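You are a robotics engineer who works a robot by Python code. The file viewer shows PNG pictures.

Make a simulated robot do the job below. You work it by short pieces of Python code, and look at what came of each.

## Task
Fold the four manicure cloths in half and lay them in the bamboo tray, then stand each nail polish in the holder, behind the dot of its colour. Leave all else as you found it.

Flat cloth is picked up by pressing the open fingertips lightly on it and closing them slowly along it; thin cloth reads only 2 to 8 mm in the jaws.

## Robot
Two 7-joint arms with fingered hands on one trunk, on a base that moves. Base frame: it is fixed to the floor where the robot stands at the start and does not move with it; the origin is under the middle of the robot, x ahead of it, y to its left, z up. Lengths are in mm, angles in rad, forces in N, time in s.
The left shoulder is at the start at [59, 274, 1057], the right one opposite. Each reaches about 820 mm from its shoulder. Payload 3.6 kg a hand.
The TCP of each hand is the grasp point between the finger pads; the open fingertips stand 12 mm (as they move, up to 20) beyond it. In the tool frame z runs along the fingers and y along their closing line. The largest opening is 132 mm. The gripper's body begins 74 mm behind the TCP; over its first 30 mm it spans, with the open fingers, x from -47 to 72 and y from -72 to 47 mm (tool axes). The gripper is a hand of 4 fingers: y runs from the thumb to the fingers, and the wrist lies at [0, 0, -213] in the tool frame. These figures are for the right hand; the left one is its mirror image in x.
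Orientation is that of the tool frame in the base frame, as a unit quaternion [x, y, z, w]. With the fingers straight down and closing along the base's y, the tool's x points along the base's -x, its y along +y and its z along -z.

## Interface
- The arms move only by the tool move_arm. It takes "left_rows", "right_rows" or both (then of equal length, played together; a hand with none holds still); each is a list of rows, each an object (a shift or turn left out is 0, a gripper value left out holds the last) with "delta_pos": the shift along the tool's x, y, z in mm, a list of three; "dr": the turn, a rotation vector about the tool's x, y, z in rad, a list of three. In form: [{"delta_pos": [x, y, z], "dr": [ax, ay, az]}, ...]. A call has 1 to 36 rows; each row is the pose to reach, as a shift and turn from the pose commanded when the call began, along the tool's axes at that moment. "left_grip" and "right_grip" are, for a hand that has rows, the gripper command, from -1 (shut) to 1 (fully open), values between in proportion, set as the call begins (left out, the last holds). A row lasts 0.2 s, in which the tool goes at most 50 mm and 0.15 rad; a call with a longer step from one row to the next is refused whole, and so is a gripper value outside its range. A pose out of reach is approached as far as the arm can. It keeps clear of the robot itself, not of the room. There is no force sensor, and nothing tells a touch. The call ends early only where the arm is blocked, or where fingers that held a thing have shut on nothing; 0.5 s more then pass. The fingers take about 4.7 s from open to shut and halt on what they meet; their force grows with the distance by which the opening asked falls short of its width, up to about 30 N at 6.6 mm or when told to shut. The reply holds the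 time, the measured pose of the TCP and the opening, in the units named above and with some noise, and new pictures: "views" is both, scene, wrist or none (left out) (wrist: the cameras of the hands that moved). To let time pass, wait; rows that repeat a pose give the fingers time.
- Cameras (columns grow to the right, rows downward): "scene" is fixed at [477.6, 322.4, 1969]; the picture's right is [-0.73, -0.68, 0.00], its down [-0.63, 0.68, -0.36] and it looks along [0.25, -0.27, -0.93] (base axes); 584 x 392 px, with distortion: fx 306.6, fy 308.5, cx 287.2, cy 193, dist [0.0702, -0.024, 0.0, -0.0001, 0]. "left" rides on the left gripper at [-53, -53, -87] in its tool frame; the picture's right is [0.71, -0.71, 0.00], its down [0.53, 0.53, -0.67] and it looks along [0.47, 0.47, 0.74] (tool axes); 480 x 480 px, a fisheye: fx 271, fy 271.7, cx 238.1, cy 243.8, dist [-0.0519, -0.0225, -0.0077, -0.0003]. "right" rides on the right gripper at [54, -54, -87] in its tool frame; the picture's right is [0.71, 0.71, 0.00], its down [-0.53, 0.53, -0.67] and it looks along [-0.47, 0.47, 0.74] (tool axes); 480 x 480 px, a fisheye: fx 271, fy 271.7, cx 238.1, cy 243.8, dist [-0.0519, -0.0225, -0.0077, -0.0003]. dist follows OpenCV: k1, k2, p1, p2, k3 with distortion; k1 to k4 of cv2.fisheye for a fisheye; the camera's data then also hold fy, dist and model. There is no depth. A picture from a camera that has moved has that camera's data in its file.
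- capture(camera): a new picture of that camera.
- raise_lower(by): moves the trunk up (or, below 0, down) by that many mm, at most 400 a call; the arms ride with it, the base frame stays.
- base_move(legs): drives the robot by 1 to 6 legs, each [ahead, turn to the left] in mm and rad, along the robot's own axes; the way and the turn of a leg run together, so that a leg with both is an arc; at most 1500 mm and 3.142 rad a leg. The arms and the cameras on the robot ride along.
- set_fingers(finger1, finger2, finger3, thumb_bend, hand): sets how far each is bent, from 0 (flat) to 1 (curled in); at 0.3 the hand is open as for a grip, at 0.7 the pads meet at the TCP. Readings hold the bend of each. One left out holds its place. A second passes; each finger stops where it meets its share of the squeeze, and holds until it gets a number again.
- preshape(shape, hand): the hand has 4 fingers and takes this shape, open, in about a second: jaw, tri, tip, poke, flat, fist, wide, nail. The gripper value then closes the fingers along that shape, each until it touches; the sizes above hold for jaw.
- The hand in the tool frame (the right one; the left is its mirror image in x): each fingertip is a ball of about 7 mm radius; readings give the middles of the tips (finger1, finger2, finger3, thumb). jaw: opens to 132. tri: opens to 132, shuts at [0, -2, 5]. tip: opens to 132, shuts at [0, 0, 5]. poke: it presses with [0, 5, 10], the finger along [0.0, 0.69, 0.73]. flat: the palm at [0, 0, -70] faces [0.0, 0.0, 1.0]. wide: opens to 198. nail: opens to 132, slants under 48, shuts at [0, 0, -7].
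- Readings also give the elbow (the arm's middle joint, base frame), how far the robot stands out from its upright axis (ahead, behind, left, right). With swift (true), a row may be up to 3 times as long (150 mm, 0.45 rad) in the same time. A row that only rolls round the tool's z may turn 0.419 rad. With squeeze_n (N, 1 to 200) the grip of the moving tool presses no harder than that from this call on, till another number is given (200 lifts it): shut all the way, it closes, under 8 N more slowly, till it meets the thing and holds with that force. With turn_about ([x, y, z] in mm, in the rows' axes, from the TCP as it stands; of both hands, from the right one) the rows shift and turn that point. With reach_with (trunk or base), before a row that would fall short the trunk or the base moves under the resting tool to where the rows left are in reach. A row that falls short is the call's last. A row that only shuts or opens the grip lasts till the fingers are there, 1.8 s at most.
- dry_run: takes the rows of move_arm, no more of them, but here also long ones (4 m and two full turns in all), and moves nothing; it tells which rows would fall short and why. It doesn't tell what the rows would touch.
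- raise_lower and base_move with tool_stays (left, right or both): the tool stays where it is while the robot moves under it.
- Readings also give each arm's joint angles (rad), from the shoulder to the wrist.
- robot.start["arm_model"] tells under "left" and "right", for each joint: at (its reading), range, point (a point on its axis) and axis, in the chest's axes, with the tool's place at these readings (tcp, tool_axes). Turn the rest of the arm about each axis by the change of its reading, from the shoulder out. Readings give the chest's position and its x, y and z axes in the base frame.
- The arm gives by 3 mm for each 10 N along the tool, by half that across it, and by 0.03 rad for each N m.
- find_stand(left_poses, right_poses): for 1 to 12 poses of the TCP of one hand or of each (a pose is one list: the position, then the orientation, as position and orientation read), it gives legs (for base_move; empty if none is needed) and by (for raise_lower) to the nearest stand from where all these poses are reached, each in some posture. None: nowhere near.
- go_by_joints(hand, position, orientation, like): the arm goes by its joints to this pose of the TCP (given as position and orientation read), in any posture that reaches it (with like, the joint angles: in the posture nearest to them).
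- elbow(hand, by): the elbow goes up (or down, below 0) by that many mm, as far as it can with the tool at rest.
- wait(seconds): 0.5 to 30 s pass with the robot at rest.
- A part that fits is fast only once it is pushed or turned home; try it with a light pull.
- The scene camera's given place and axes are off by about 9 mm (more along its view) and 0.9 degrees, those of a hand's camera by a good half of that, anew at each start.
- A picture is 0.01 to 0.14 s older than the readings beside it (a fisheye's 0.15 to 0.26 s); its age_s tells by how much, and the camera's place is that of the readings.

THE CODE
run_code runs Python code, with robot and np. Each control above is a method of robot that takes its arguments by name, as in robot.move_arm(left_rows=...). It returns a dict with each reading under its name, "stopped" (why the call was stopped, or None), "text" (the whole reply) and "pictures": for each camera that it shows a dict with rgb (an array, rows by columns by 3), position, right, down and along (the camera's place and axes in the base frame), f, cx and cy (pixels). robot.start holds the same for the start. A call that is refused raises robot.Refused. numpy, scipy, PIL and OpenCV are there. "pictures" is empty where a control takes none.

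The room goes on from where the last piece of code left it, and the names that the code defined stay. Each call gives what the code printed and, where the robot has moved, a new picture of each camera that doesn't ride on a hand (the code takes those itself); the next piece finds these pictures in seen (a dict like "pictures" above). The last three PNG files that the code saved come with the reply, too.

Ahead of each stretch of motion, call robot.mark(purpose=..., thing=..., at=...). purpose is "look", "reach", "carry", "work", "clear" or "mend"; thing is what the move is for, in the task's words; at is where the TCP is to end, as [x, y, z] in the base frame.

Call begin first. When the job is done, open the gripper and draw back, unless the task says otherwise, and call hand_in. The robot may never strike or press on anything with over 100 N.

Request:
begin()

```text
The code runs in /workdir/runs/start0.
time_s: 0.0
left_position: [487.1, 245.1, 1057.3]
left_orientation: [-0.001, 1.0, 0.001, 0.003]
left_gripper_width: 131.8
left_shape: jaw
left_bend: [0.3, 0.3, 0.3, 0.3]
left_fingertips: [[-72.8, 0.7, 4.9], [-0.2, 73.1, 5.1], [72.9, -0.6, 4.4], [-0.5, -73.4, 5.0]]
left_joint angles: [2.098, 1.117, -1.531, 1.504, -1.07, 1.726, -0.735]
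left_elbow: [275.9, 436.9, 1213.0]
right_position: [498.1, -198.1, 945.9]
right_orientation: [0.004, 1.0, -0.003, 0.001]
right_gripper_width: 131.8
right_shape: jaw
right_bend: [0.3, 0.3, 0.3, 0.3]
right_fingertips: [[72.2, 0.8, 4.5], [-0.8, 71.8, 5.3], [-72.2, -0.6, 5.2], [0.3, -72.0, 5.0]]
right_joint angles: [1.714, 0.974, -1.237, 1.62, 1.796, -1.686, -0.532]
right_elbow: [324.9, -427.2, 1122.0]
trunk travel left (down, up): [-307.0, 369.0]
robot x, y, heading: [-4.0, -1.8, -0.001]
stands out: [580.0, 250.0, 510.0, 490.0]
chest position: [20.0, -0.1, 1029.8]
chest axes: [[0.9958, 0.0, -0.0912], [0.0, 1.0, 0.0], [0.0912, 0.0, 0.9958]]
at 0 s; pictures: scene
```

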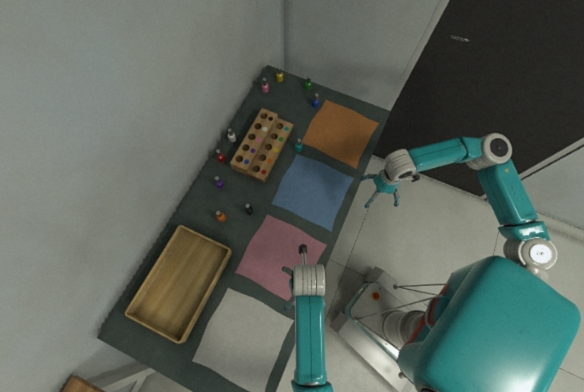

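```python
import numpy as np, cv2, json, os
from PIL import Image
st=robot.start
for k,v in st.items():
    if k not in('pictures',): print(k, ':', v if k!='text' else '')
for k,v in st['pictures'].items():
    print(k,{a:(b if a!='rgb' else b.shape) for a,b in v.items()})
def save(name,rgb,scale=1,box=None):
    im=Image.fromarray(rgb)
    if box: im=im.crop(box)
    if scale!=1: im=im.resize((int(im.width*scale),int(im.height*scale)),Image.LANCZOS)
    im.save(name)
pl=robot.capture(camera='left'); pr=robot.capture(camera='right')
print(pl.keys())
L0=pl['pictures']['left'];R0=pr['pictures']['right']
print({a:b for a,b in L0.items() if a!='rgb'})
print({a:b for a,b in R0.items() if a!='rgb'})
S0=st['pictures']['scene']
save('s.png',S0['rgb'],3.3,(80,50,420,392))
save('l.png',L0['rgb'],2);save('r.png',R0['rgb'],2)
```

```text
stopped : None
text : 
time_s : 0.0
left_position : [487.1, 245.1, 1057.3]
left_orientation : [-0.001, 1.0, 0.001, 0.003]
left_gripper_width : 131.8
left_shape : jaw
left_bend : [0.3, 0.3, 0.3, 0.3]
left_fingertips : [[-72.8, 0.7, 4.9], [-0.2, 73.1, 5.1], [72.9, -0.6, 4.4], [-0.5, -73.4, 5.0]]
left_joint angles : [2.098, 1.117, -1.531, 1.504, -1.07, 1.726, -0.735]
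left_elbow : [275.9, 436.9, 1213.0]
right_position : [498.1, -198.1, 945.9]
right_orientation : [0.004, 1.0, -0.003, 0.001]
right_gripper_width : 131.8
right_shape : jaw
right_bend : [0.3, 0.3, 0.3, 0.3]
right_fingertips : [[72.2, 0.8, 4.5], [-0.8, 71.8, 5.3], [-72.2, -0.6, 5.2], [0.3, -72.0, 5.0]]
right_joint angles : [1.714, 0.974, -1.237, 1.62, 1.796, -1.686, -0.532]
right_elbow : [324.9, -427.2, 1122.0]
trunk travel left (down, up) : [-307.0, 369.0]
robot x, y, heading : [-4.0, -1.8, -0.001]
stands out : [580.0, 250.0, 510.0, 490.0]
chest position : [20.0, -0.1, 1029.8]
chest axes : [[0.9958, 0.0, -0.0912], [0.0, 1.0, 0.0], [0.0912, 0.0, 0.9958]]
arm_model : {'left': {'at': [2.09754, 1.11631, -1.5303, 1.50482, -1.07006, 1.72578, -0.73548], 'range': [[-1.15192, 2.96706], [-0.40143, 2.56563], [-2.56563, 2.56563], [0.03491, 2.51327], [-2.86234, 2.86234], [-2.00713, 2.00713], [-3.00197, 3.00197]], 'point': [[18.8, 214.6, 1.4], [36.1, 273.7, 30.3], [91.5, 329.3, 81.3], [238.4, 436.6, 205.6], [314.0, 387.9, 241.1], [440.6, 244.7, 283.6], [446.0, 244.8, 228.9]], 'axis': [[0.0003, -0.9553, -0.2955], [-0.5036, -0.2555, 0.8253], [-0.5915, -0.5943, -0.5449], [0.5287, 0.2244, -0.8186], [-0.6464, 0.7315, -0.217], [0.7364, 0.6726, 0.0736], [-0.0975, -0.0021, 0.9952]], 'slides': [False, False, False, False, False, False, False], 'tcp': [461.4, 245.1, 71.7], 'tool_axes': [[-0.9952, -0.0022, -0.0975], [-0.0024, 1.0, 0.0018], [0.0975, 0.0021, -0.9952]]}, 'right': {'at': [1.71461, 0.9732, -1.23744, 1.61914, 1.79507, -1.68581, -0.53233], 'range': [[-1.15192, 2.96706], [-0.40143, 2.56563], [-2.56563, 2.56563], [0.03491, 2.51327], [-2.86234, 2.86234], [-2.00713, 2.00713], [-3.00197, 3.00197]], 'point': [[18.8, -214.6, 1.4], [38.7, -275.8, 23.4], [111.1, -328.5, 50.7], [295.6, -427.2, 119.6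], [364.8, -363.9, 142.9], [462.3, -196.9, 173.8], [467.5, -197.2, 119.0]], 'axis': [[-0.0003, -0.9553, 0.2955], [0.1443, -0.2925, -0.9453], [0.7735, -0.5625, 0.2921], [-0.3383, 0.0234, 0.9408], [0.498, 0.8527, 0.1579], [0.8537, -0.5141, 0.0833], [0.094, -0.0052, -0.9956]], 'slides': [False, False, False, False, False, False, False], 'tcp': [482.4, -198.0, -38.2], 'tool_axes': [[-0.9955, 0.0077, -0.0941], [0.0081, 1.0, -0.0044], [0.094, -0.0052, -0.9956]]}}
scene {'position': array([ 477.6,  322.4, 1969. ]), 'right': array([-0.7347, -0.6784,  0.    ]), 'down': array([-0.6323,  0.6848, -0.3623]), 'along': array([ 0.2458, -0.2662, -0.9321]), 'f': 306.6, 'cx': 287.2, 'cy': 193.0, 'fy': 308.5, 'dist': array([ 0.0702, -0.024 ,  0.    , -0.0001,  0.    ]), 'model': 'radial', 'age_s': 0.031, 'rgb': (392, 584, 3)}
right {'position': array([ 443.1, -249.8, 1032.8]), 'right': array([-0.7013,  0.7129, -0.0035]), 'down': array([0.5299, 0.5245, 0.6664]), 'along': array([ 0.4769,  0.4656, -0.7456]), 'f': 271.0, 'cx': 238.1, 'cy': 243.8, 'fy': 271.7, 'dist': array([-0.0519, -0.0225, -0.0077, -0.0003]), 'model': 'fisheye', 'age_s': 0.243, 'rgb': (480, 480, 3)}
left {'position': array([ 540.6,  192.8, 1143.7]), 'right': array([-0.7058, -0.7084, -0.0048]), 'down': array([-0.5296,  0.5232,  0.6677]), 'along': array([-0.4704,  0.4738, -0.7444]), 'f': 271.0, 'cx': 238.1, 'cy': 243.8, 'fy': 271.7, 'dist': array([-0.0519, -0.0225, -0.0077, -0.0003]), 'model': 'fisheye', 'age_s': 0.233, 'rgb': (480, 480, 3)}
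dict_keys(['stopped', 'text', 'taken', 'pictures'])
{'position': array([ 540.6,  192.8, 1143.7]), 'right': array([-0.7058, -0.7084, -0.0048]), 'down': array([-0.5296,  0.5232,  0.6677]), 'along': array([-0.4704,  0.4738, -0.7444]), 'f': 271.0, 'cx': 238.1, 'cy': 243.8, 'fy': 271.7, 'dist': array([-0.0519, -0.0225, -0.0077, -0.0003]), 'model': 'fisheye', 'age_s': 0.233}
{'position': array([ 443.1, -249.8, 1032.8]), 'right': array([-0.7013,  0.7129, -0.0035]), 'down': array([0.5299, 0.5245, 0.6664]), 'along': array([ 0.4769,  0.4656, -0.7456]), 'f': 271.0, 'cx': 238.1, 'cy': 243.8, 'fy': 271.7, 'dist': array([-0.0519, -0.0225, -0.0077, -0.0003]), 'model': 'fisheye', 'age_s': 0.243}
at 0 s; pictures: s.png, l.png, r.png
```

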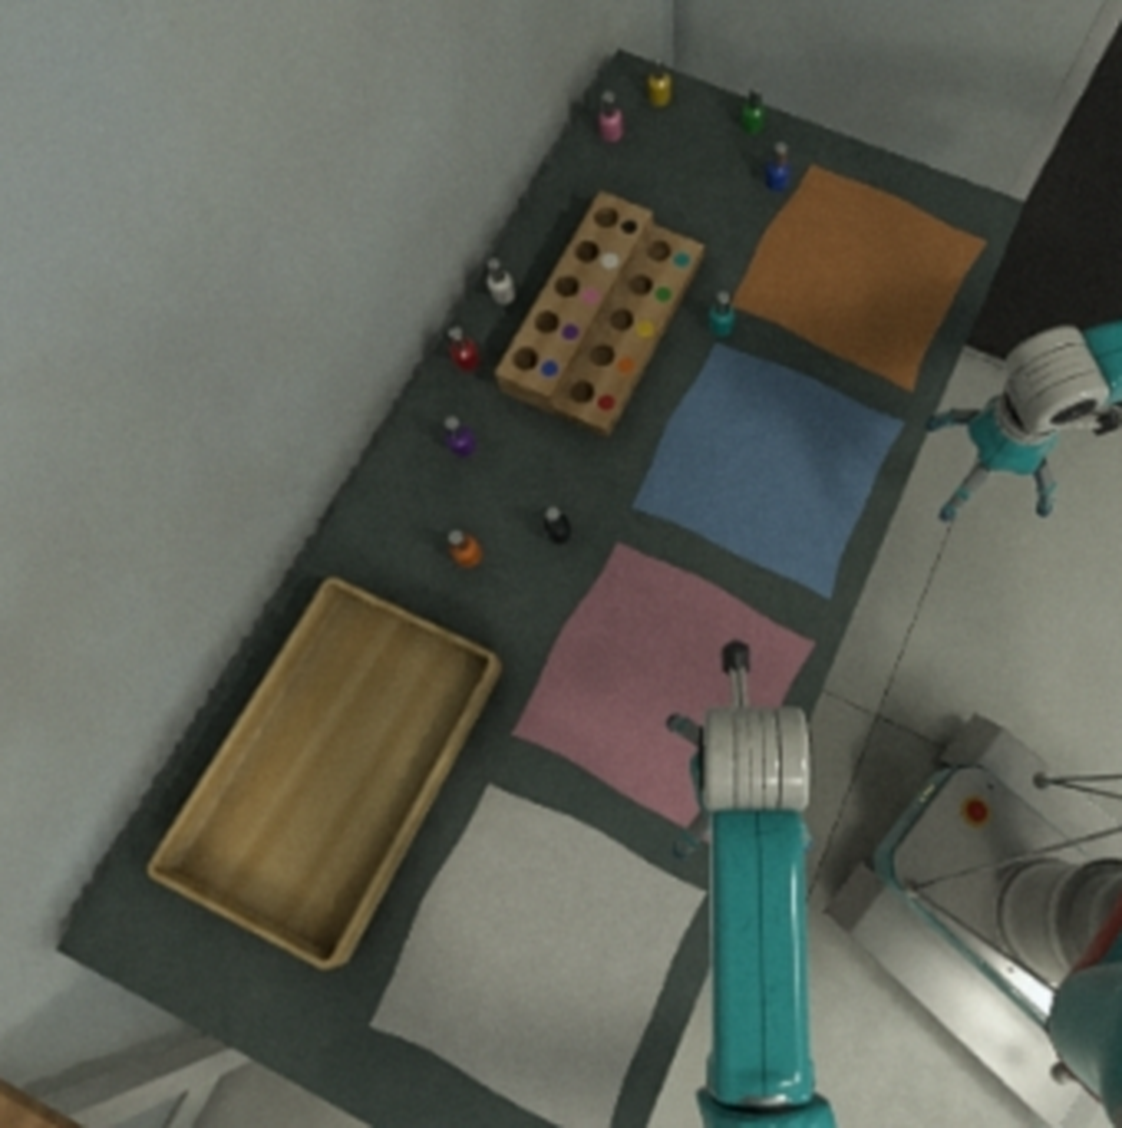

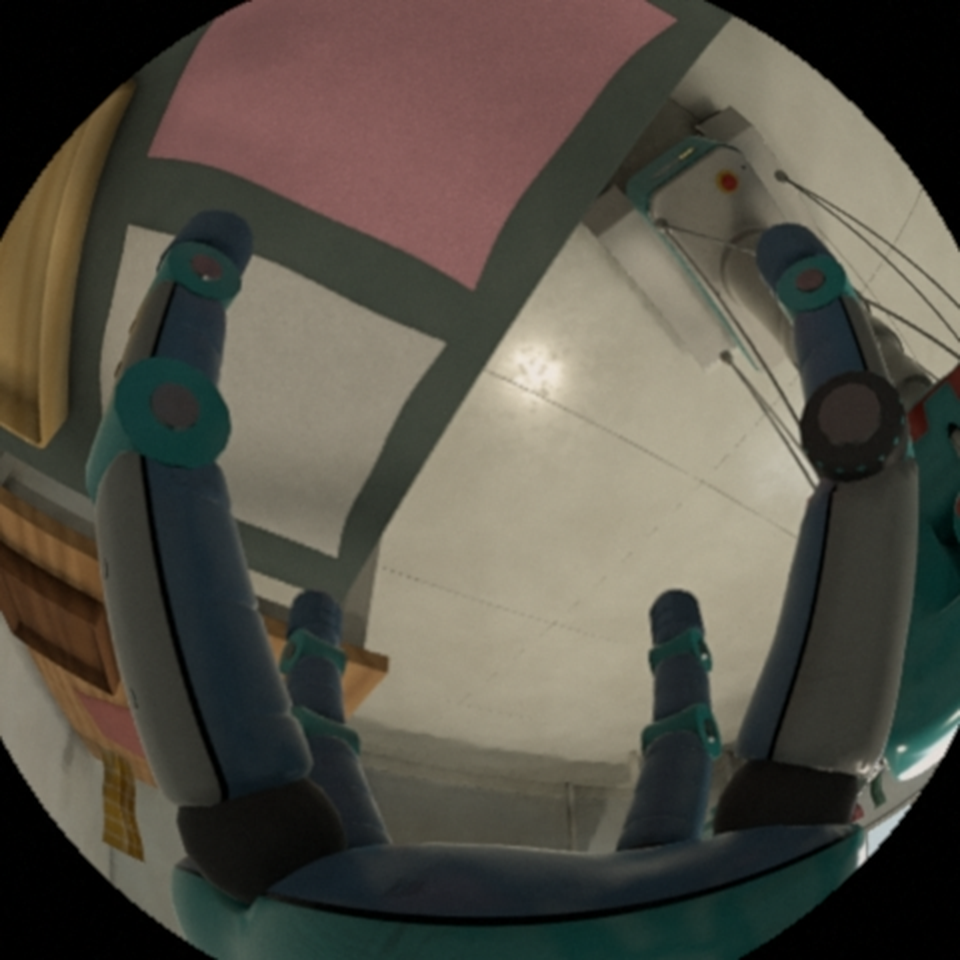

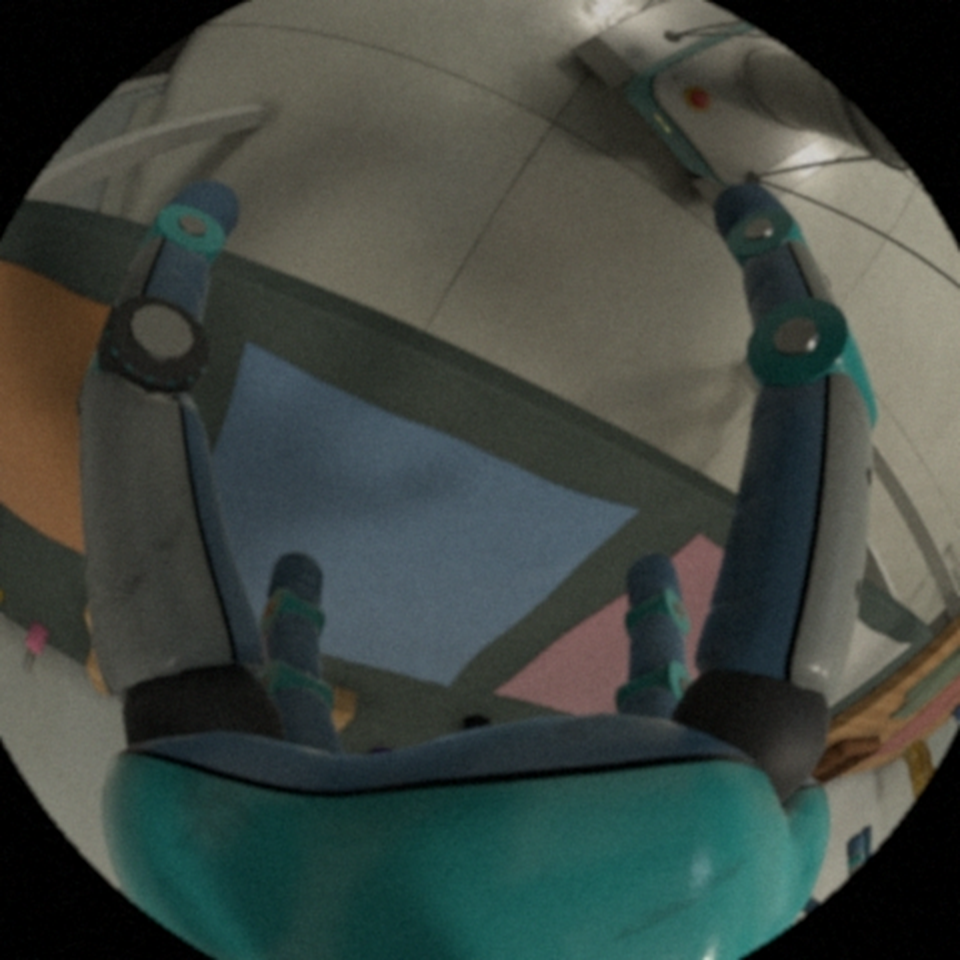

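```python
from scipy.spatial.transform import Rotation as Rot
from scipy.optimize import least_squares
np.set_printoptions(precision=1,suppress=True,linewidth=160)
def Kof(c): return np.array([[c['f'],0,c['cx']],[0,c['fy'],c['cy']],[0,0,1.]])
def Rof(c):
    M=np.stack([c['right'],c['down'],c['along']],1).astype(float)
    u,s,vt=np.linalg.svd(M); return u@vt
def ray(c,uv):
    uv=np.array(uv,float).reshape(-1,1,2)
    if c['model']=='fisheye':
        x=(uv[:,0,0]-c['cx'])/c['f']; y=(uv[:,0,1]-c['cy'])/c['fy']
        rd=np.hypot(x,y); th=rd.copy(); k=c['dist']
        for i in range(30):
            f=th*(1+k[0]*th**2+k[1]*th**4+k[2]*th**6+k[3]*th**8)-rd
            df=1+3*k[0]*th**2+5*k[1]*th**4+7*k[2]*th**6+9*k[3]*th**8
            th=th-f/df
        s=np.sin(th)/np.maximum(rd,1e-9)
        d=np.stack([x*s,y*s,np.cos(th)],1)
    else:
        n=cv2.undistortPointsIter(uv,Kof(c),np.array(c['dist']),None,None,(3,50,1e-9)).reshape(-1,2)
        d=np.c_[n,np.ones(len(n))]; d/=np.linalg.norm(d,axis=1)[:,None]
    return d@Rof(c).T
def proj(c,P):
    P=np.array(P,float).reshape(-1,3); q=(P-c['position'])@Rof(c); k=c['dist']
    if c['model']=='fisheye':
        r=np.hypot(q[:,0],q[:,1]); th=np.arctan2(r,q[:,2])
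        td=th*(1+k[0]*th**2+k[1]*th**4+k[2]*th**6+k[3]*th**8)
        td=np.where(th>1.35,10,td)
        x=q[:,0]/np.maximum(r,1e-9)*td;y=q[:,1]/np.maximum(r,1e-9)*td
    else:
        a=q[:,0]/q[:,2];b=q[:,1]/q[:,2];r2=a*a+b*b;g=1+k[0]*r2+k[1]*r2**2+k[4]*r2**3
        x=a*g+2*k[2]*a*b+k[3]*(r2+2*a*a);y=b*g+k[2]*(r2+2*b*b)+2*k[3]*a*b
    return np.stack([x*c['f']+c['cx'],y*c['fy']+c['cy']],1)
def onz(c,uv,z):
    d=ray(c,uv); t=(z-c['position'][2])/d[:,2]; return c['position']+d*t[:,None]
def tri(obs):
    A=np.zeros((3,3));b=np.zeros(3)
    for c,uv in obs:
        d=ray(c,uv)[0];M=np.eye(3)-np.outer(d,d);A+=M;b+=M@c['position']
    P=np.linalg.solve(A,b)
    return P,[np.linalg.norm(np.cross(ray(c,uv)[0],P-c['position'])) for c,uv in obs]
def avg(cam,n=8):
    ps=[robot.capture(camera=cam)['pictures'][cam] for i in range(n)]
    c=dict(ps[-1]); c['rgb']=np.mean([p['rgb'].astype(float) for p in ps],0).round().astype(np.uint8)
    for k in('position','right','down','along'): c[k]=np.mean([p[k] for p in ps],0)
    return c
S0=avg('scene',16);L0=avg('left');R0=avg('right')
def sp(x,y): return ((x+.5)/3.3-.5+80,(y+.5)/3.3-.5+50)
def hp(x,y): return ((x+.5)/2-.5,(y+.5)/2-.5)
print('pink far-left',tri([(S0,sp(513,734)),(L0,hp(148,155))]))
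print('pink near-right',tri([(S0,sp(815,642)),(L0,hp(678,19)),(R0,hp(701,533))]))
print('pink far-right',tri([(S0,sp(618,543)),(R0,hp(494,693))]))
print('white far right',tri([(S0,sp(490,785)),(L0,hp(129,225))]))
print('white near right',tri([(S0,sp(706,890)),(L0,hp(446,343))]))
print('blue near left',tri([(S0,sp(831,597)),(R0,hp(640,510))]))
print('blue near right',tri([(S0,sp(904,423)),(R0,hp(247,342))]))
print('blue far left',tri([(S0,sp(634,507)),(R0,hp(451,686))]))
save('s.png',S0['rgb'],7,(200,55,345,215))
```

```text
pink far-left (array([712.1, 349.9, 805.5]), [np.float64(3.0294471678819312), np.float64(3.0294471678821218)])
pink near-right (array([522.2,  37.5, 795.6]), [np.float64(11.077301931179354), np.float64(5.668751459639887), np.float64(5.834916254100212)])
pink far-right (array([785.9, 108.2, 787.3]), [np.float64(1.8179524089548371), np.float64(1.8179524089547925)])
white far right (array([690.7, 402.9, 810.6]), [np.float64(2.7572411186371757), np.float64(2.7572411186369883)])
white near right (array([448.5, 317.9, 834.9]), [np.float64(2.7625496139163217), np.float64(2.7625496139162893)])
blue near left (array([545.3, -13.5, 792.7]), [np.float64(8.650057623214856), np.float64(8.650057623214947)])
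blue near right (array([ 630.4, -260.8,  766. ]), [np.float64(4.291046277408983), np.float64(4.291046277409029)])
blue far left (array([801.8,  63.1, 790.2]), [np.float64(2.937735671414625), np.float64(2.9377356714148)])
at 0 s; pictures: s.png
```

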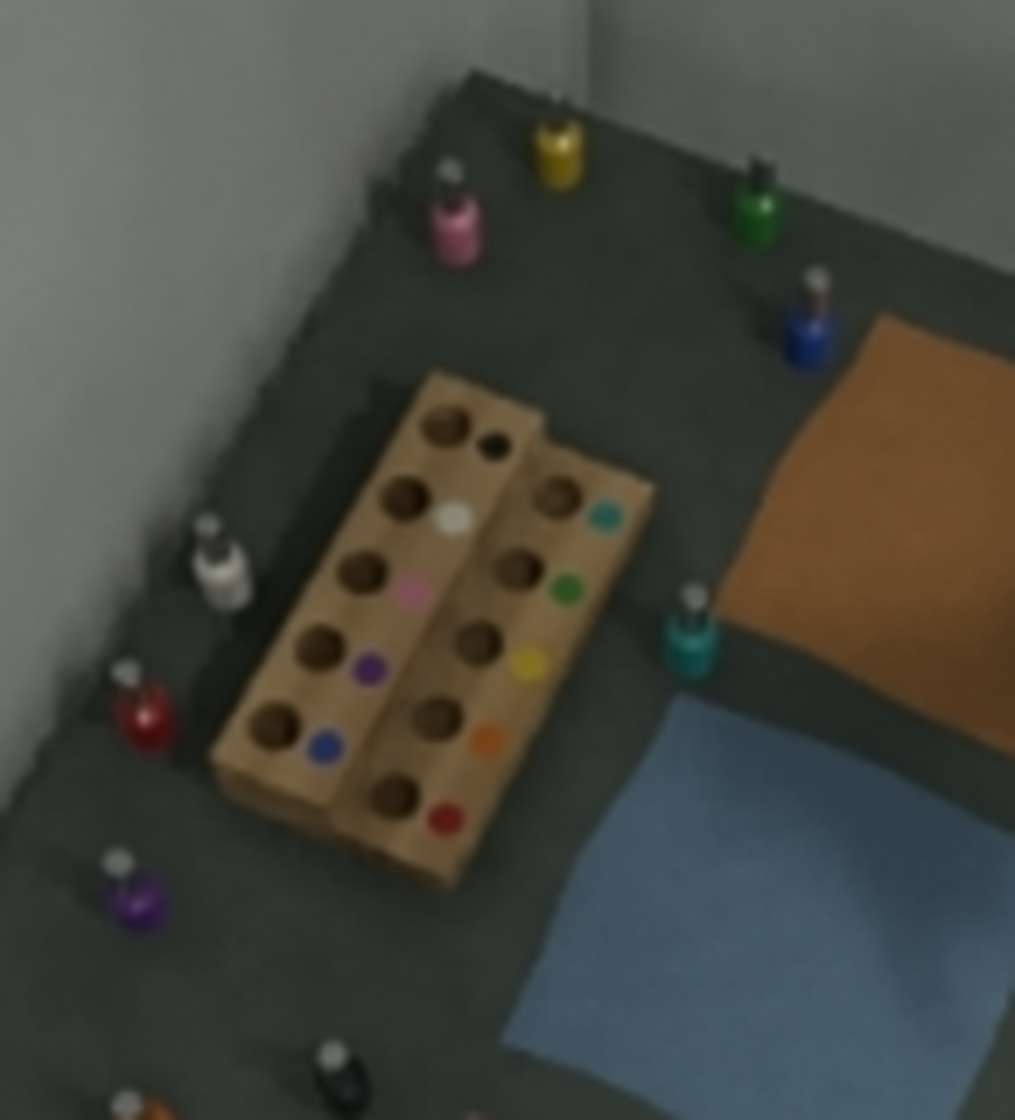

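```python
from PIL import ImageDraw
def ortho(c,z,xr,yr,res=1.0,grid=100,gain=1.0,R=None,o=None):
    # picture: up = +x, left = +y
    xs=np.arange(xr[1],xr[0],-res); ys=np.arange(yr[1],yr[0],-res)
    X,Y=np.meshgrid(xs,ys,indexing='ij')
    P=np.stack([X.ravel(),Y.ravel(),np.full(X.size,z)],1)
    if R is not None: P=P@R.T+o
    uv=proj(c,P).reshape(X.shape+(2,)).astype(np.float32)
    im=cv2.remap(c['rgb'],uv[...,0],uv[...,1],cv2.INTER_CUBIC)
    im=np.clip(im*gain,0,255).astype(np.uint8)
    im=Image.fromarray(im); d=ImageDraw.Draw(im,'RGBA')
    if grid:
        for x in np.arange(np.ceil(xr[0]/grid)*grid,xr[1],grid):
            v=(xr[1]-x)/res; d.line([(0,v),(im.width,v)],fill=(255,255,0,70)); d.text((2,v-11),str(int(x)),fill=(255,255,0,255))
        for y in np.arange(np.ceil(yr[0]/grid)*grid,yr[1],grid):
            u=(yr[1]-y)/res; d.line([(u,0),(u,im.height)],fill=(255,255,0,70)); d.text((u+2,2),str(int(y)),fill=(255,255,0,255))
    return im
ortho(S0,790,(200,1350),(-750,850),1.1,gain=1.4).save('o.png')
ortho(L0,790,(200,1000),(-200,850),1.1,gain=1.2).save('l.png')
ortho(R0,790,(300,1200),(-700,400),1.1,gain=1.4).save('r.png')
```

```text
at 0 s; pictures: o.png, l.png, r.png
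```

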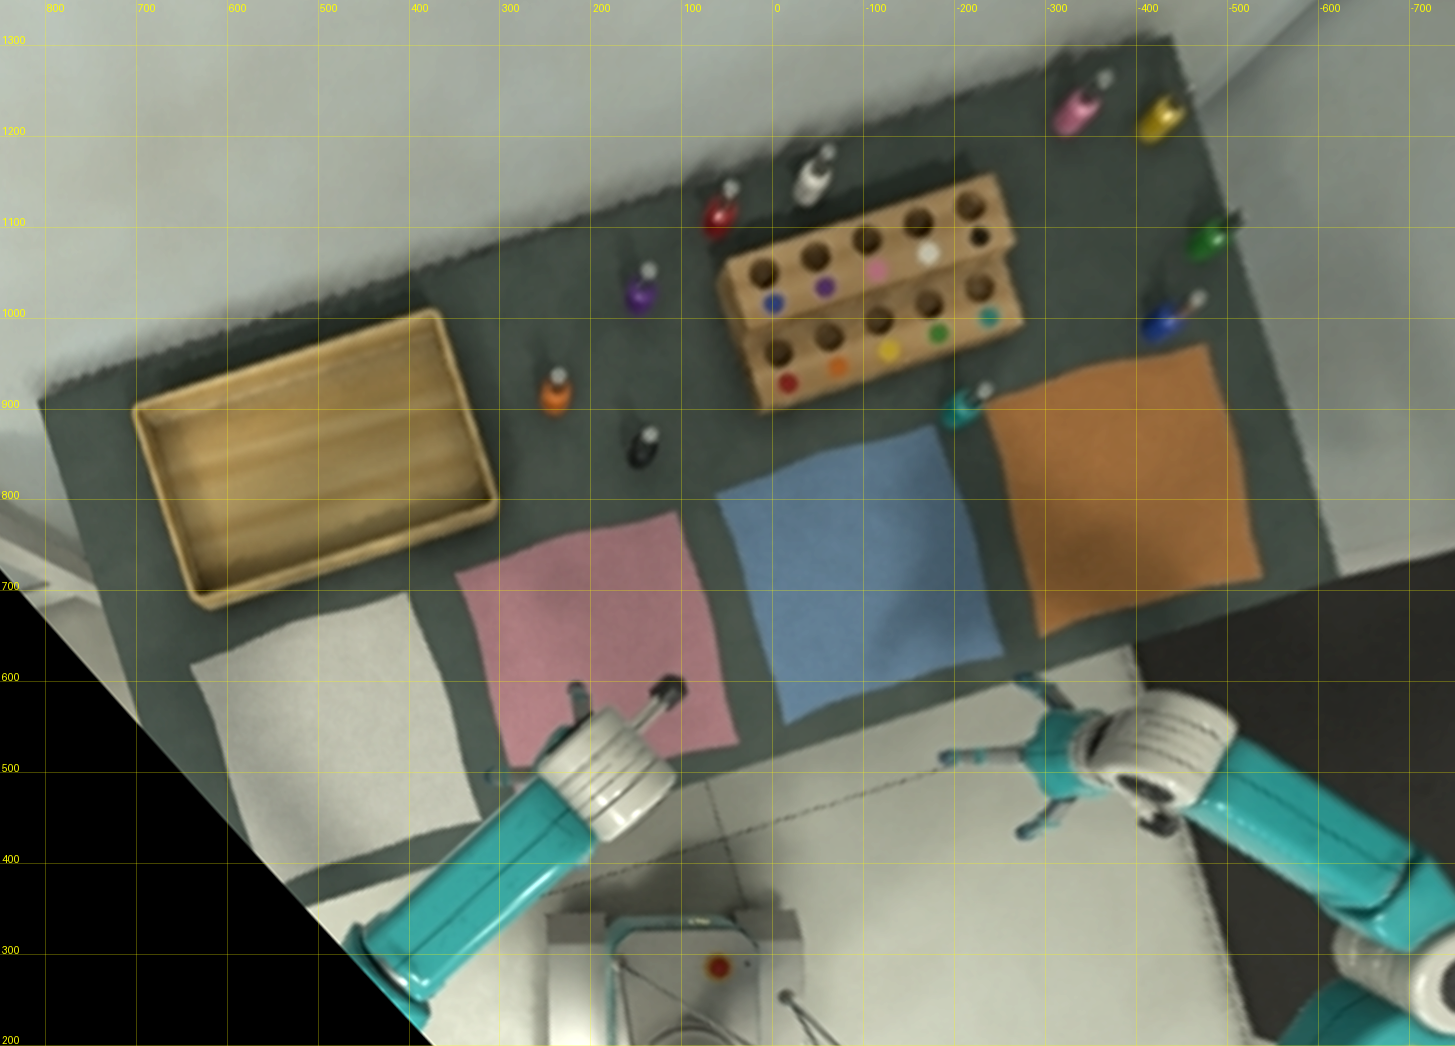

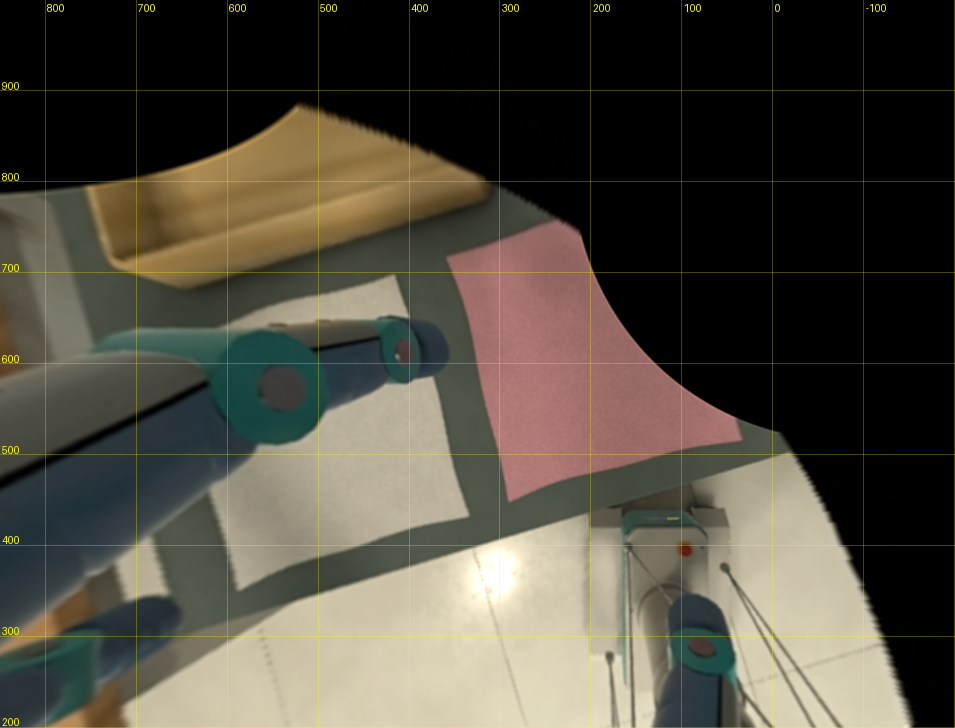

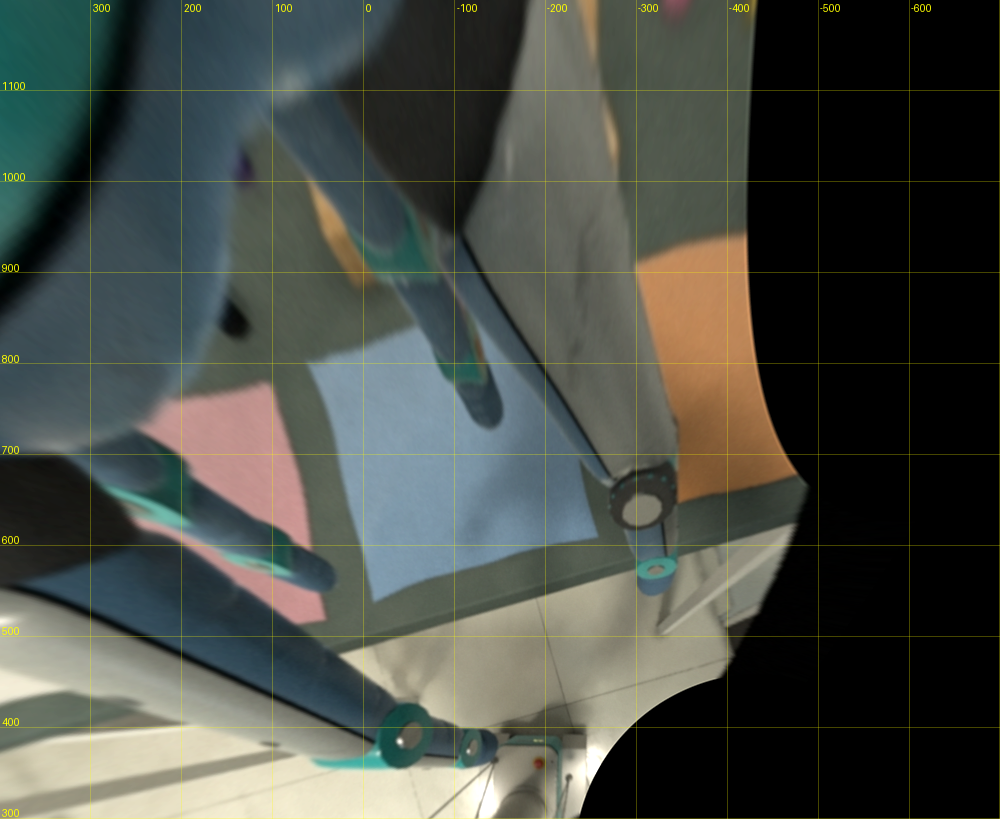

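```python
# table corners in scene picture
for n,p in dict(backleft=sp(58,948),backright=sp(620,49),frontright=sp(1025,202),front1=sp(646,1126),front2=sp(830,680)).items():
    print(n,onz(S0,[p],790)[0])
print('floor wall', onz(S0,[(389,111),(369,152),(480,197),(584,140),(510,180)],0))
print('red button',tri([(S0,sp(975,810)),(L0,hp(729,181)),(R0,hp(697,98))]))
print('base corner',tri([(S0,sp(977,714)),(L0,hp(733,106))]))
print('base corner L',tri([(S0,sp(826,908)),(L0,hp(581,222))]))
save('s.png',S0['rgb'],2.5)
down=[0,1,0,0]
for x in (600,700,800,900,1000):
    r=robot.find_stand(left_poses=[[x,110,800]+down],right_poses=[[x,-110,800]+down])
    print(x,r['text'])
for dx in (150,250,350):
    r=robot.dry_run(right_rows=[{'delta_pos':[-dx,0,140]}]); print(dx,r['text'])
```

```text
backleft [909.  807.2 790. ]
backright [1310.1 -438.4  790. ]
frontright [ 714.4 -624.2  790. ]
front1 [352.8 513.9 790. ]
front2 [492.7  59.2 790. ]
floor wall [[  879.4 -1251.2     0. ]
 [  777.   -872.5    -0. ]
 [   28.  -1095.6     0. ]
 [ -271.5 -1953.8     0. ]
 [  -53.1 -1337.7     0. ]]
red button (array([185.7, -59.7, 254. ]), [np.float64(15.6991408143119), np.float64(12.433718610454386), np.float64(8.899874714261934)])
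base corner (array([ 277.9, -188.9,  206.4]), [np.float64(8.951168919475517), np.float64(8.951168919475586)])
base corner L (array([291.2, 215.3, 307.3]), [np.float64(1.352447127695488), np.float64(1.3524471276955383)])
600 legs: [[75.0, 0.0]]
by: -100.0
700 legs: [[225.0, 0.0]]
by: 0.0
800 legs: [[300.0, 0.0]]
by: 0.0
900 legs: [[0.0, -0.166], [456.2, 0.0], [0.0, 0.428]]
by: 0.0
1000 legs: [[0.0, -0.321], [474.3, 0.0], [0.0, 0.583]]
by: 0.0
150 every row is in reach
right fingertips at the last pose, as now bent (base frame): [[575.0, -199.0, 803.0], [648.0, -128.0, 802.0], [719.0, -200.0, 803.0], [647.0, -273.0, 803.0]]
250 right hand would fall short: row 1 (row 1: the arm is stretched; short by 101.0 mm and 0.0 rad; no clear posture reaches the last pose from here; it does with the base 200.0 mm ahead and 0.0 to the left; with reach_with the robot looks for a place from which the rows are in reach)
right fingertips at the last pose, as now bent (base frame): [[675.0, -200.0, 803.0], [748.0, -129.0, 803.0], [819.0, -201.0, 803.0], [747.0, -274.0, 803.0]]
350 right hand would fall short: row 1 (row 1: the arm is stretched; short by 204.0 mm and 0.0 rad; no clear posture reaches the last pose from here; it does with the base 300.0 mm ahead and 0.0 to the left; with reach_with the robot looks for a place from which the rows are in reach)
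right fingertips at the last pose, as now bent (base frame): [[775.0, -201.0, 803.0], [848.0, -129.0, 803.0], [919.0, -202.0, 803.0], [847.0, -274.0, 804.0]]
at 0 s; pictures: scene, s.png
```

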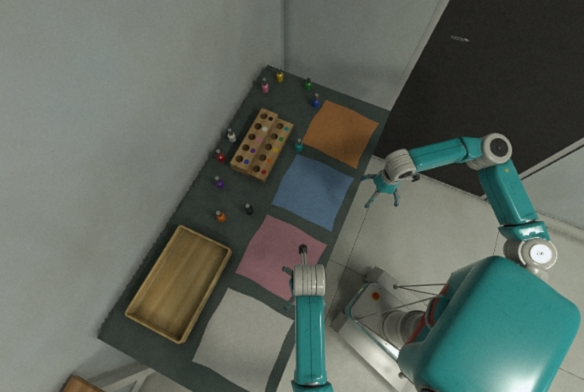

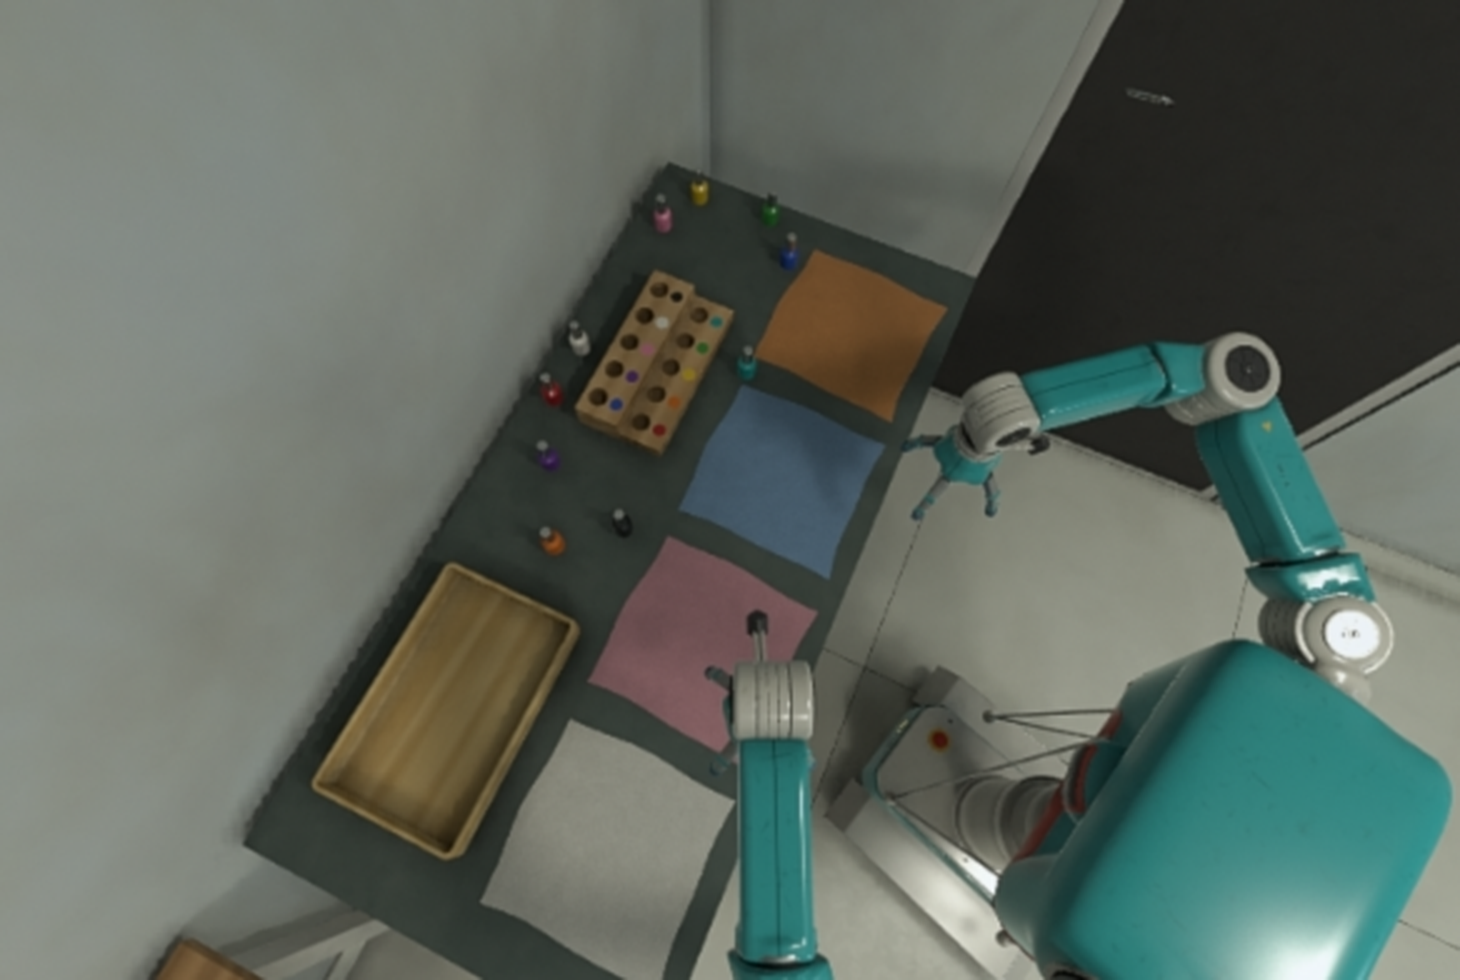

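```python
TH=np.radians(17.5)
RT=Rot.from_euler('z',TH).as_matrix()
def B(u,v,z): return RT@np.array([u,v,z],float)
def T(p): return np.array(p,float)@RT
def toolR(yaw,tilt=0,tdir=0):
    # tool pointing down; yaw = base-frame direction of tool y; tilt leans fingers toward azimuth tdir
    y=np.array([np.cos(yaw),np.sin(yaw),0]); z=np.array([0,0,-1.]); R=np.stack([np.cross(y,z),y,z],1)
    ax=np.array([np.sin(tdir),-np.cos(tdir),0])
    return Rot.from_rotvec(ax*tilt).as_matrix()@R
def Q(R): return list(Rot.from_matrix(R).as_quat())
def endof(legs,p=(0,0,0)):
    x,y,h=p
    for a,t in legs:
        if abs(t)<1e-6: x+=a*np.cos(h);y+=a*np.sin(h)
        else:
            r=a/t; x+=r*(np.sin(h+t)-np.sin(h)); y-=r*(np.cos(h+t)-np.cos(h)); h+=t
    return x,y,h
for u,v,z in [(850,0,800),(950,0,800),(1000,0,800),(1030,0,800),(1060,0,800),(1100,0,800),(1150,0,800),(1000,237,830),(1030,237,830),(1000,-400,870),(1050,-400,870),(1080,-400,870)]:
    r=robot.find_stand(left_poses=[list(B(u,v+110,z))+Q(toolR(TH+np.pi))],right_poses=[list(B(u,v-110,z))+Q(toolR(TH+np.pi))])
    if r.get('legs') is not None:
        e=endof(r['legs']); print((u,v,z),T([e[0],e[1],0])[:2],round(np.degrees(e[2]-TH),1),r['by'])
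    else: print((u,v,z),r['text'])
save('l.png',L0['rgb'],5,(280,40,480,300))
save('s.png',S0['rgb'],5,(320,230,520,392))
```

```text
(850, 0, 800) [380.2 -41.4] -2.5 0.0
(950, 0, 800) [402.8  30.1] -2.5 0.0
(1000, 0, 800) [402.8  30.1] -2.5 0.0
(1030, 0, 800) legs: None
by: None
(1060, 0, 800) legs: None
by: None
(1100, 0, 800) legs: None
by: None
(1150, 0, 800) legs: None
by: None
(1000, 237, 830) legs: None
by: None
(1030, 237, 830) legs: None
by: None
(1000, -400, 870) legs: None
by: None
(1050, -400, 870) legs: None
by: None
(1080, -400, 870) legs: None
by: None
at 0 s; pictures: scene, l.png, s.png
```

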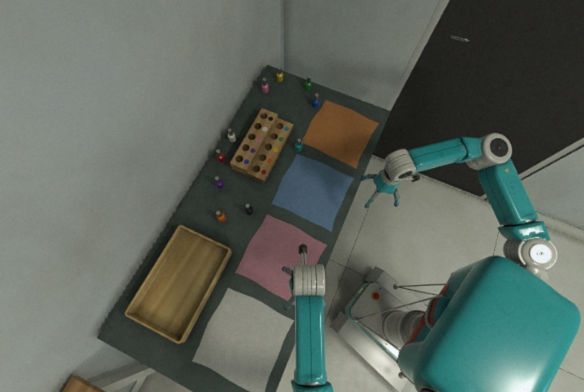

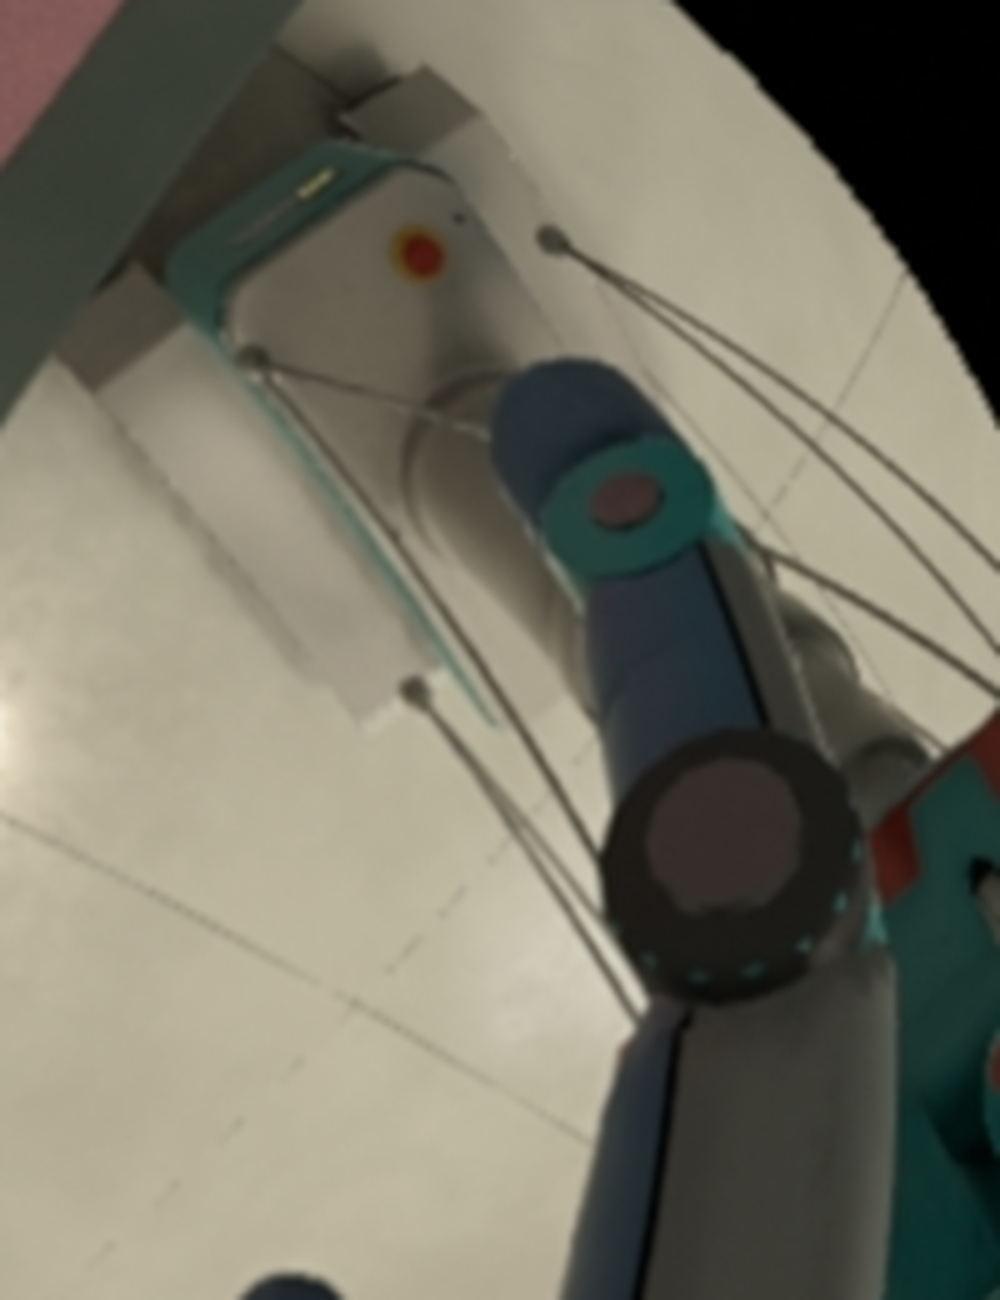

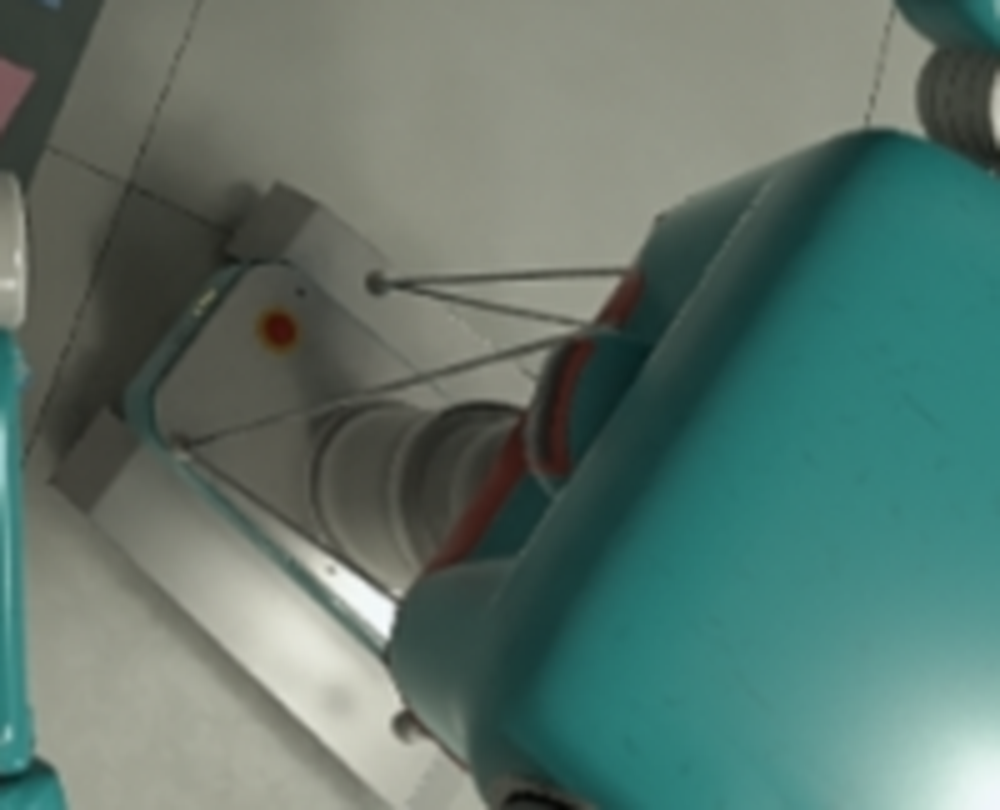

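```python
def sc(x,y): return ((x+.5)/5-.5+320,(y+.5)/5-.5+230)
def lc(x,y): return ((x+.5)/5-.5+280,(y+.5)/5-.5+40)
for z in (700,750,800,850,900,950,1000,1100,1200,1300):
    print(z,'band',onz(S0,[sc(425,575),sc(640,272)],z)[:,:2].ravel(),'lowcorn',onz(S0,[sc(392,650),sc(658,218)],z)[:,:2].ravel(),'bump',onz(S0,[sc(527,420),sc(550,365)],z)[:,:2].ravel(),'top',onz(S0,[sc(480,740),sc(850,135)],z)[:,:2].ravel())
print('rod L',tri([(S0,sc(180,443)),(L0,lc(252,358))]))
print('rod R',tri([(S0,sc(378,284)),(L0,lc(552,240)),(R0,hp(675,36))]))
print('band L',tri([(S0,sc(425,575)),(L0,lc(875,840))]))
for x in(50,100,150,200):
    d=ray(L0,[lc(875,840),lc(1000,710),lc(870,950)]);t=(x-L0['position'][0])/d[:,0];print(x,(L0['position']+d*t[:,None]).ravel())
save('l.png',L0['rgb'],4,(380,100,480,400))
```

```text
700 band [  95.4  103.1   94.2 -186.7] lowcorn [  85.7  159.1  105.7 -231.7] bump [ 98.7 -36.3 107.3 -81.2] top [  10.3  162.4   31.1 -391. ]
750 band [ 110.5  111.7  109.3 -166.7] lowcorn [ 101.2  165.5  120.4 -209.9] bump [113.6 -22.1 121.9 -65.3] top [  28.7  168.7   48.7 -362.9]
800 band [ 125.5  120.4  124.4 -146.6] lowcorn [ 116.6  172.   135.  -188. ] bump [128.5  -8.  136.5 -49.4] top [  47.1  175.    66.3 -334.8]
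850 band [ 140.6  129.   139.5 -126.5] lowcorn [ 132.   178.4  149.7 -166.2] bump [143.5   6.1 151.1 -33.5] top [  65.5  181.3   83.9 -306.7]
900 band [ 155.6  137.7  154.6 -106.5] lowcorn [ 147.5  184.8  164.3 -144.4] bump [158.4  20.3 165.6 -17.6] top [  83.9  187.6  101.5 -278.6]
950 band [170.7 146.3 169.7 -86.4] lowcorn [ 162.9  191.3  179.  -122.5] bump [173.3  34.4 180.2  -1.7] top [ 102.3  193.9  119.  -250.5]
1000 band [185.7 154.9 184.8 -66.4] lowcorn [ 178.4  197.7  193.6 -100.7] bump [188.3  48.5 194.8  14.2] top [ 120.7  200.2  136.6 -222.3]
1100 band [215.9 172.2 215.1 -26.2] lowcorn [209.2 210.6 222.9 -57. ] bump [218.1  76.8 224.   46. ] top [ 157.6  212.8  171.8 -166.1]
1200 band [246.  189.5 245.3  13.9] lowcorn [240.1 223.4 252.3 -13.4] bump [248.  105.1 253.2  77.8] top [ 194.4  225.4  207.  -109.9]
1300 band [276.1 206.8 275.5  54. ] lowcorn [271.  236.3 281.6  30.3] bump [277.8 133.3 282.4 109.6] top [231.2 238.  242.2 -53.7]
rod L (array([223.8, 113.7, 348.3]), [np.float64(3.962885522088892), np.float64(3.9628855220888326)])
rod R (array([ 137.3, -163.8,  263.2]), [np.float64(14.874026052283947), np.float64(10.61370323775652), np.float64(11.135459233221907)])
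band L (array([154.2,  92.8, 860.2]), [np.float64(39.26376625128148), np.float64(39.26376625128144)])
50 [  50.    13.   776.7   50.  -103.6  772.1   50.    50.9  821.6]
100 [100.   31.3 814.1 100.  -73.4 810.  100.   65.3 854.4]
150 [150.   49.7 851.5 150.  -43.2 847.9 150.   79.8 887.3]
200 [200.   68.  888.9 200.  -13.  885.7 200.   94.3 920.1]
at 0 s; pictures: l.png
```

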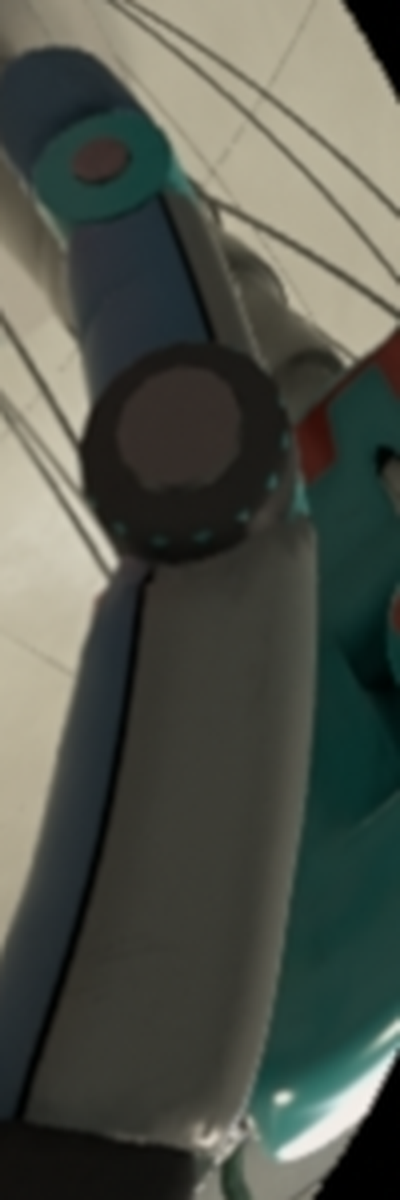

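```python
def pose(r,h): return np.array(r[h+'_position'],float),Rot.from_quat(r[h+'_orientation']).as_matrix()
MNT={}
for h,c in(('left',L0),('right',R0)):
    p,R=pose(st,h)
    print(h,(c['position']-p)@R, np.round(R.T@Rof(c),4).tolist())
def mount_nom(h):
    s=-1 if h=='left' else 1
    al=np.array([-s*0.4721,0.4721,0.7445]);al/=np.linalg.norm(al)
    rt=np.array([0.7071,s*0.7071,0]); dn=np.cross(al,rt)
    return np.array([s*53.5,-53.5,-87.]),np.stack([rt,dn,al],1)
def camtool(h,c,d=np.zeros(6)):
    p,R=mount_nom(h); R=R@Rot.from_rotvec(d[3:]).as_matrix()
    o=dict(c);o.update(position=p+d[:3],right=R[:,0],down=R[:,1],along=R[:,2]);return o
def circ(c,P,r,n=40):
    d=P-c['position'];D=np.linalg.norm(d);d/=D
    a=np.cross(d,[0.3,0.5,0.8]);a/=np.linalg.norm(a);b=np.cross(d,a)
    t=np.linspace(0,2*np.pi,n)
    return proj(c,P+r*(np.cos(t)[:,None]*a+np.sin(t)[:,None]*b))
tiles=[]
for h,c in(('left',L0),('right',R0)):
    ct=camtool(h,c); row=[]
    for P in st[h+'_fingertips']:
        P=np.array(P);uv=proj(ct,P)[0];x0,y0=int(uv[0])-30,int(uv[1])-30
        im=Image.fromarray(np.clip(c['rgb']*1.6,0,255).astype(np.uint8)).crop((x0,y0,x0+60,y0+60)).resize((360,360),Image.BICUBIC)
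        d=ImageDraw.Draw(im); d.line([tuple((q-[x0,y0]+.5)*6) for q in circ(ct,P,7)],fill='yellow'); d.text((2,2),f'{h} {x0},{y0}',fill='white')
        row.append(np.array(im))
    tiles.append(np.hstack(row))
Image.fromarray(np.vstack(tiles)).save('t.png')
```

```text
left [-53.9 -52.2 -86.2] [[0.7073, 0.5246, 0.474], [-0.707, 0.5256, 0.4733], [-0.0008, -0.6698, 0.7425]]
right [ 54.4 -52.7 -86.7] [[0.707, -0.527, -0.4716], [0.7072, 0.5247, 0.4738], [-0.0022, -0.6685, 0.7437]]
at 0 s; pictures: t.png
```

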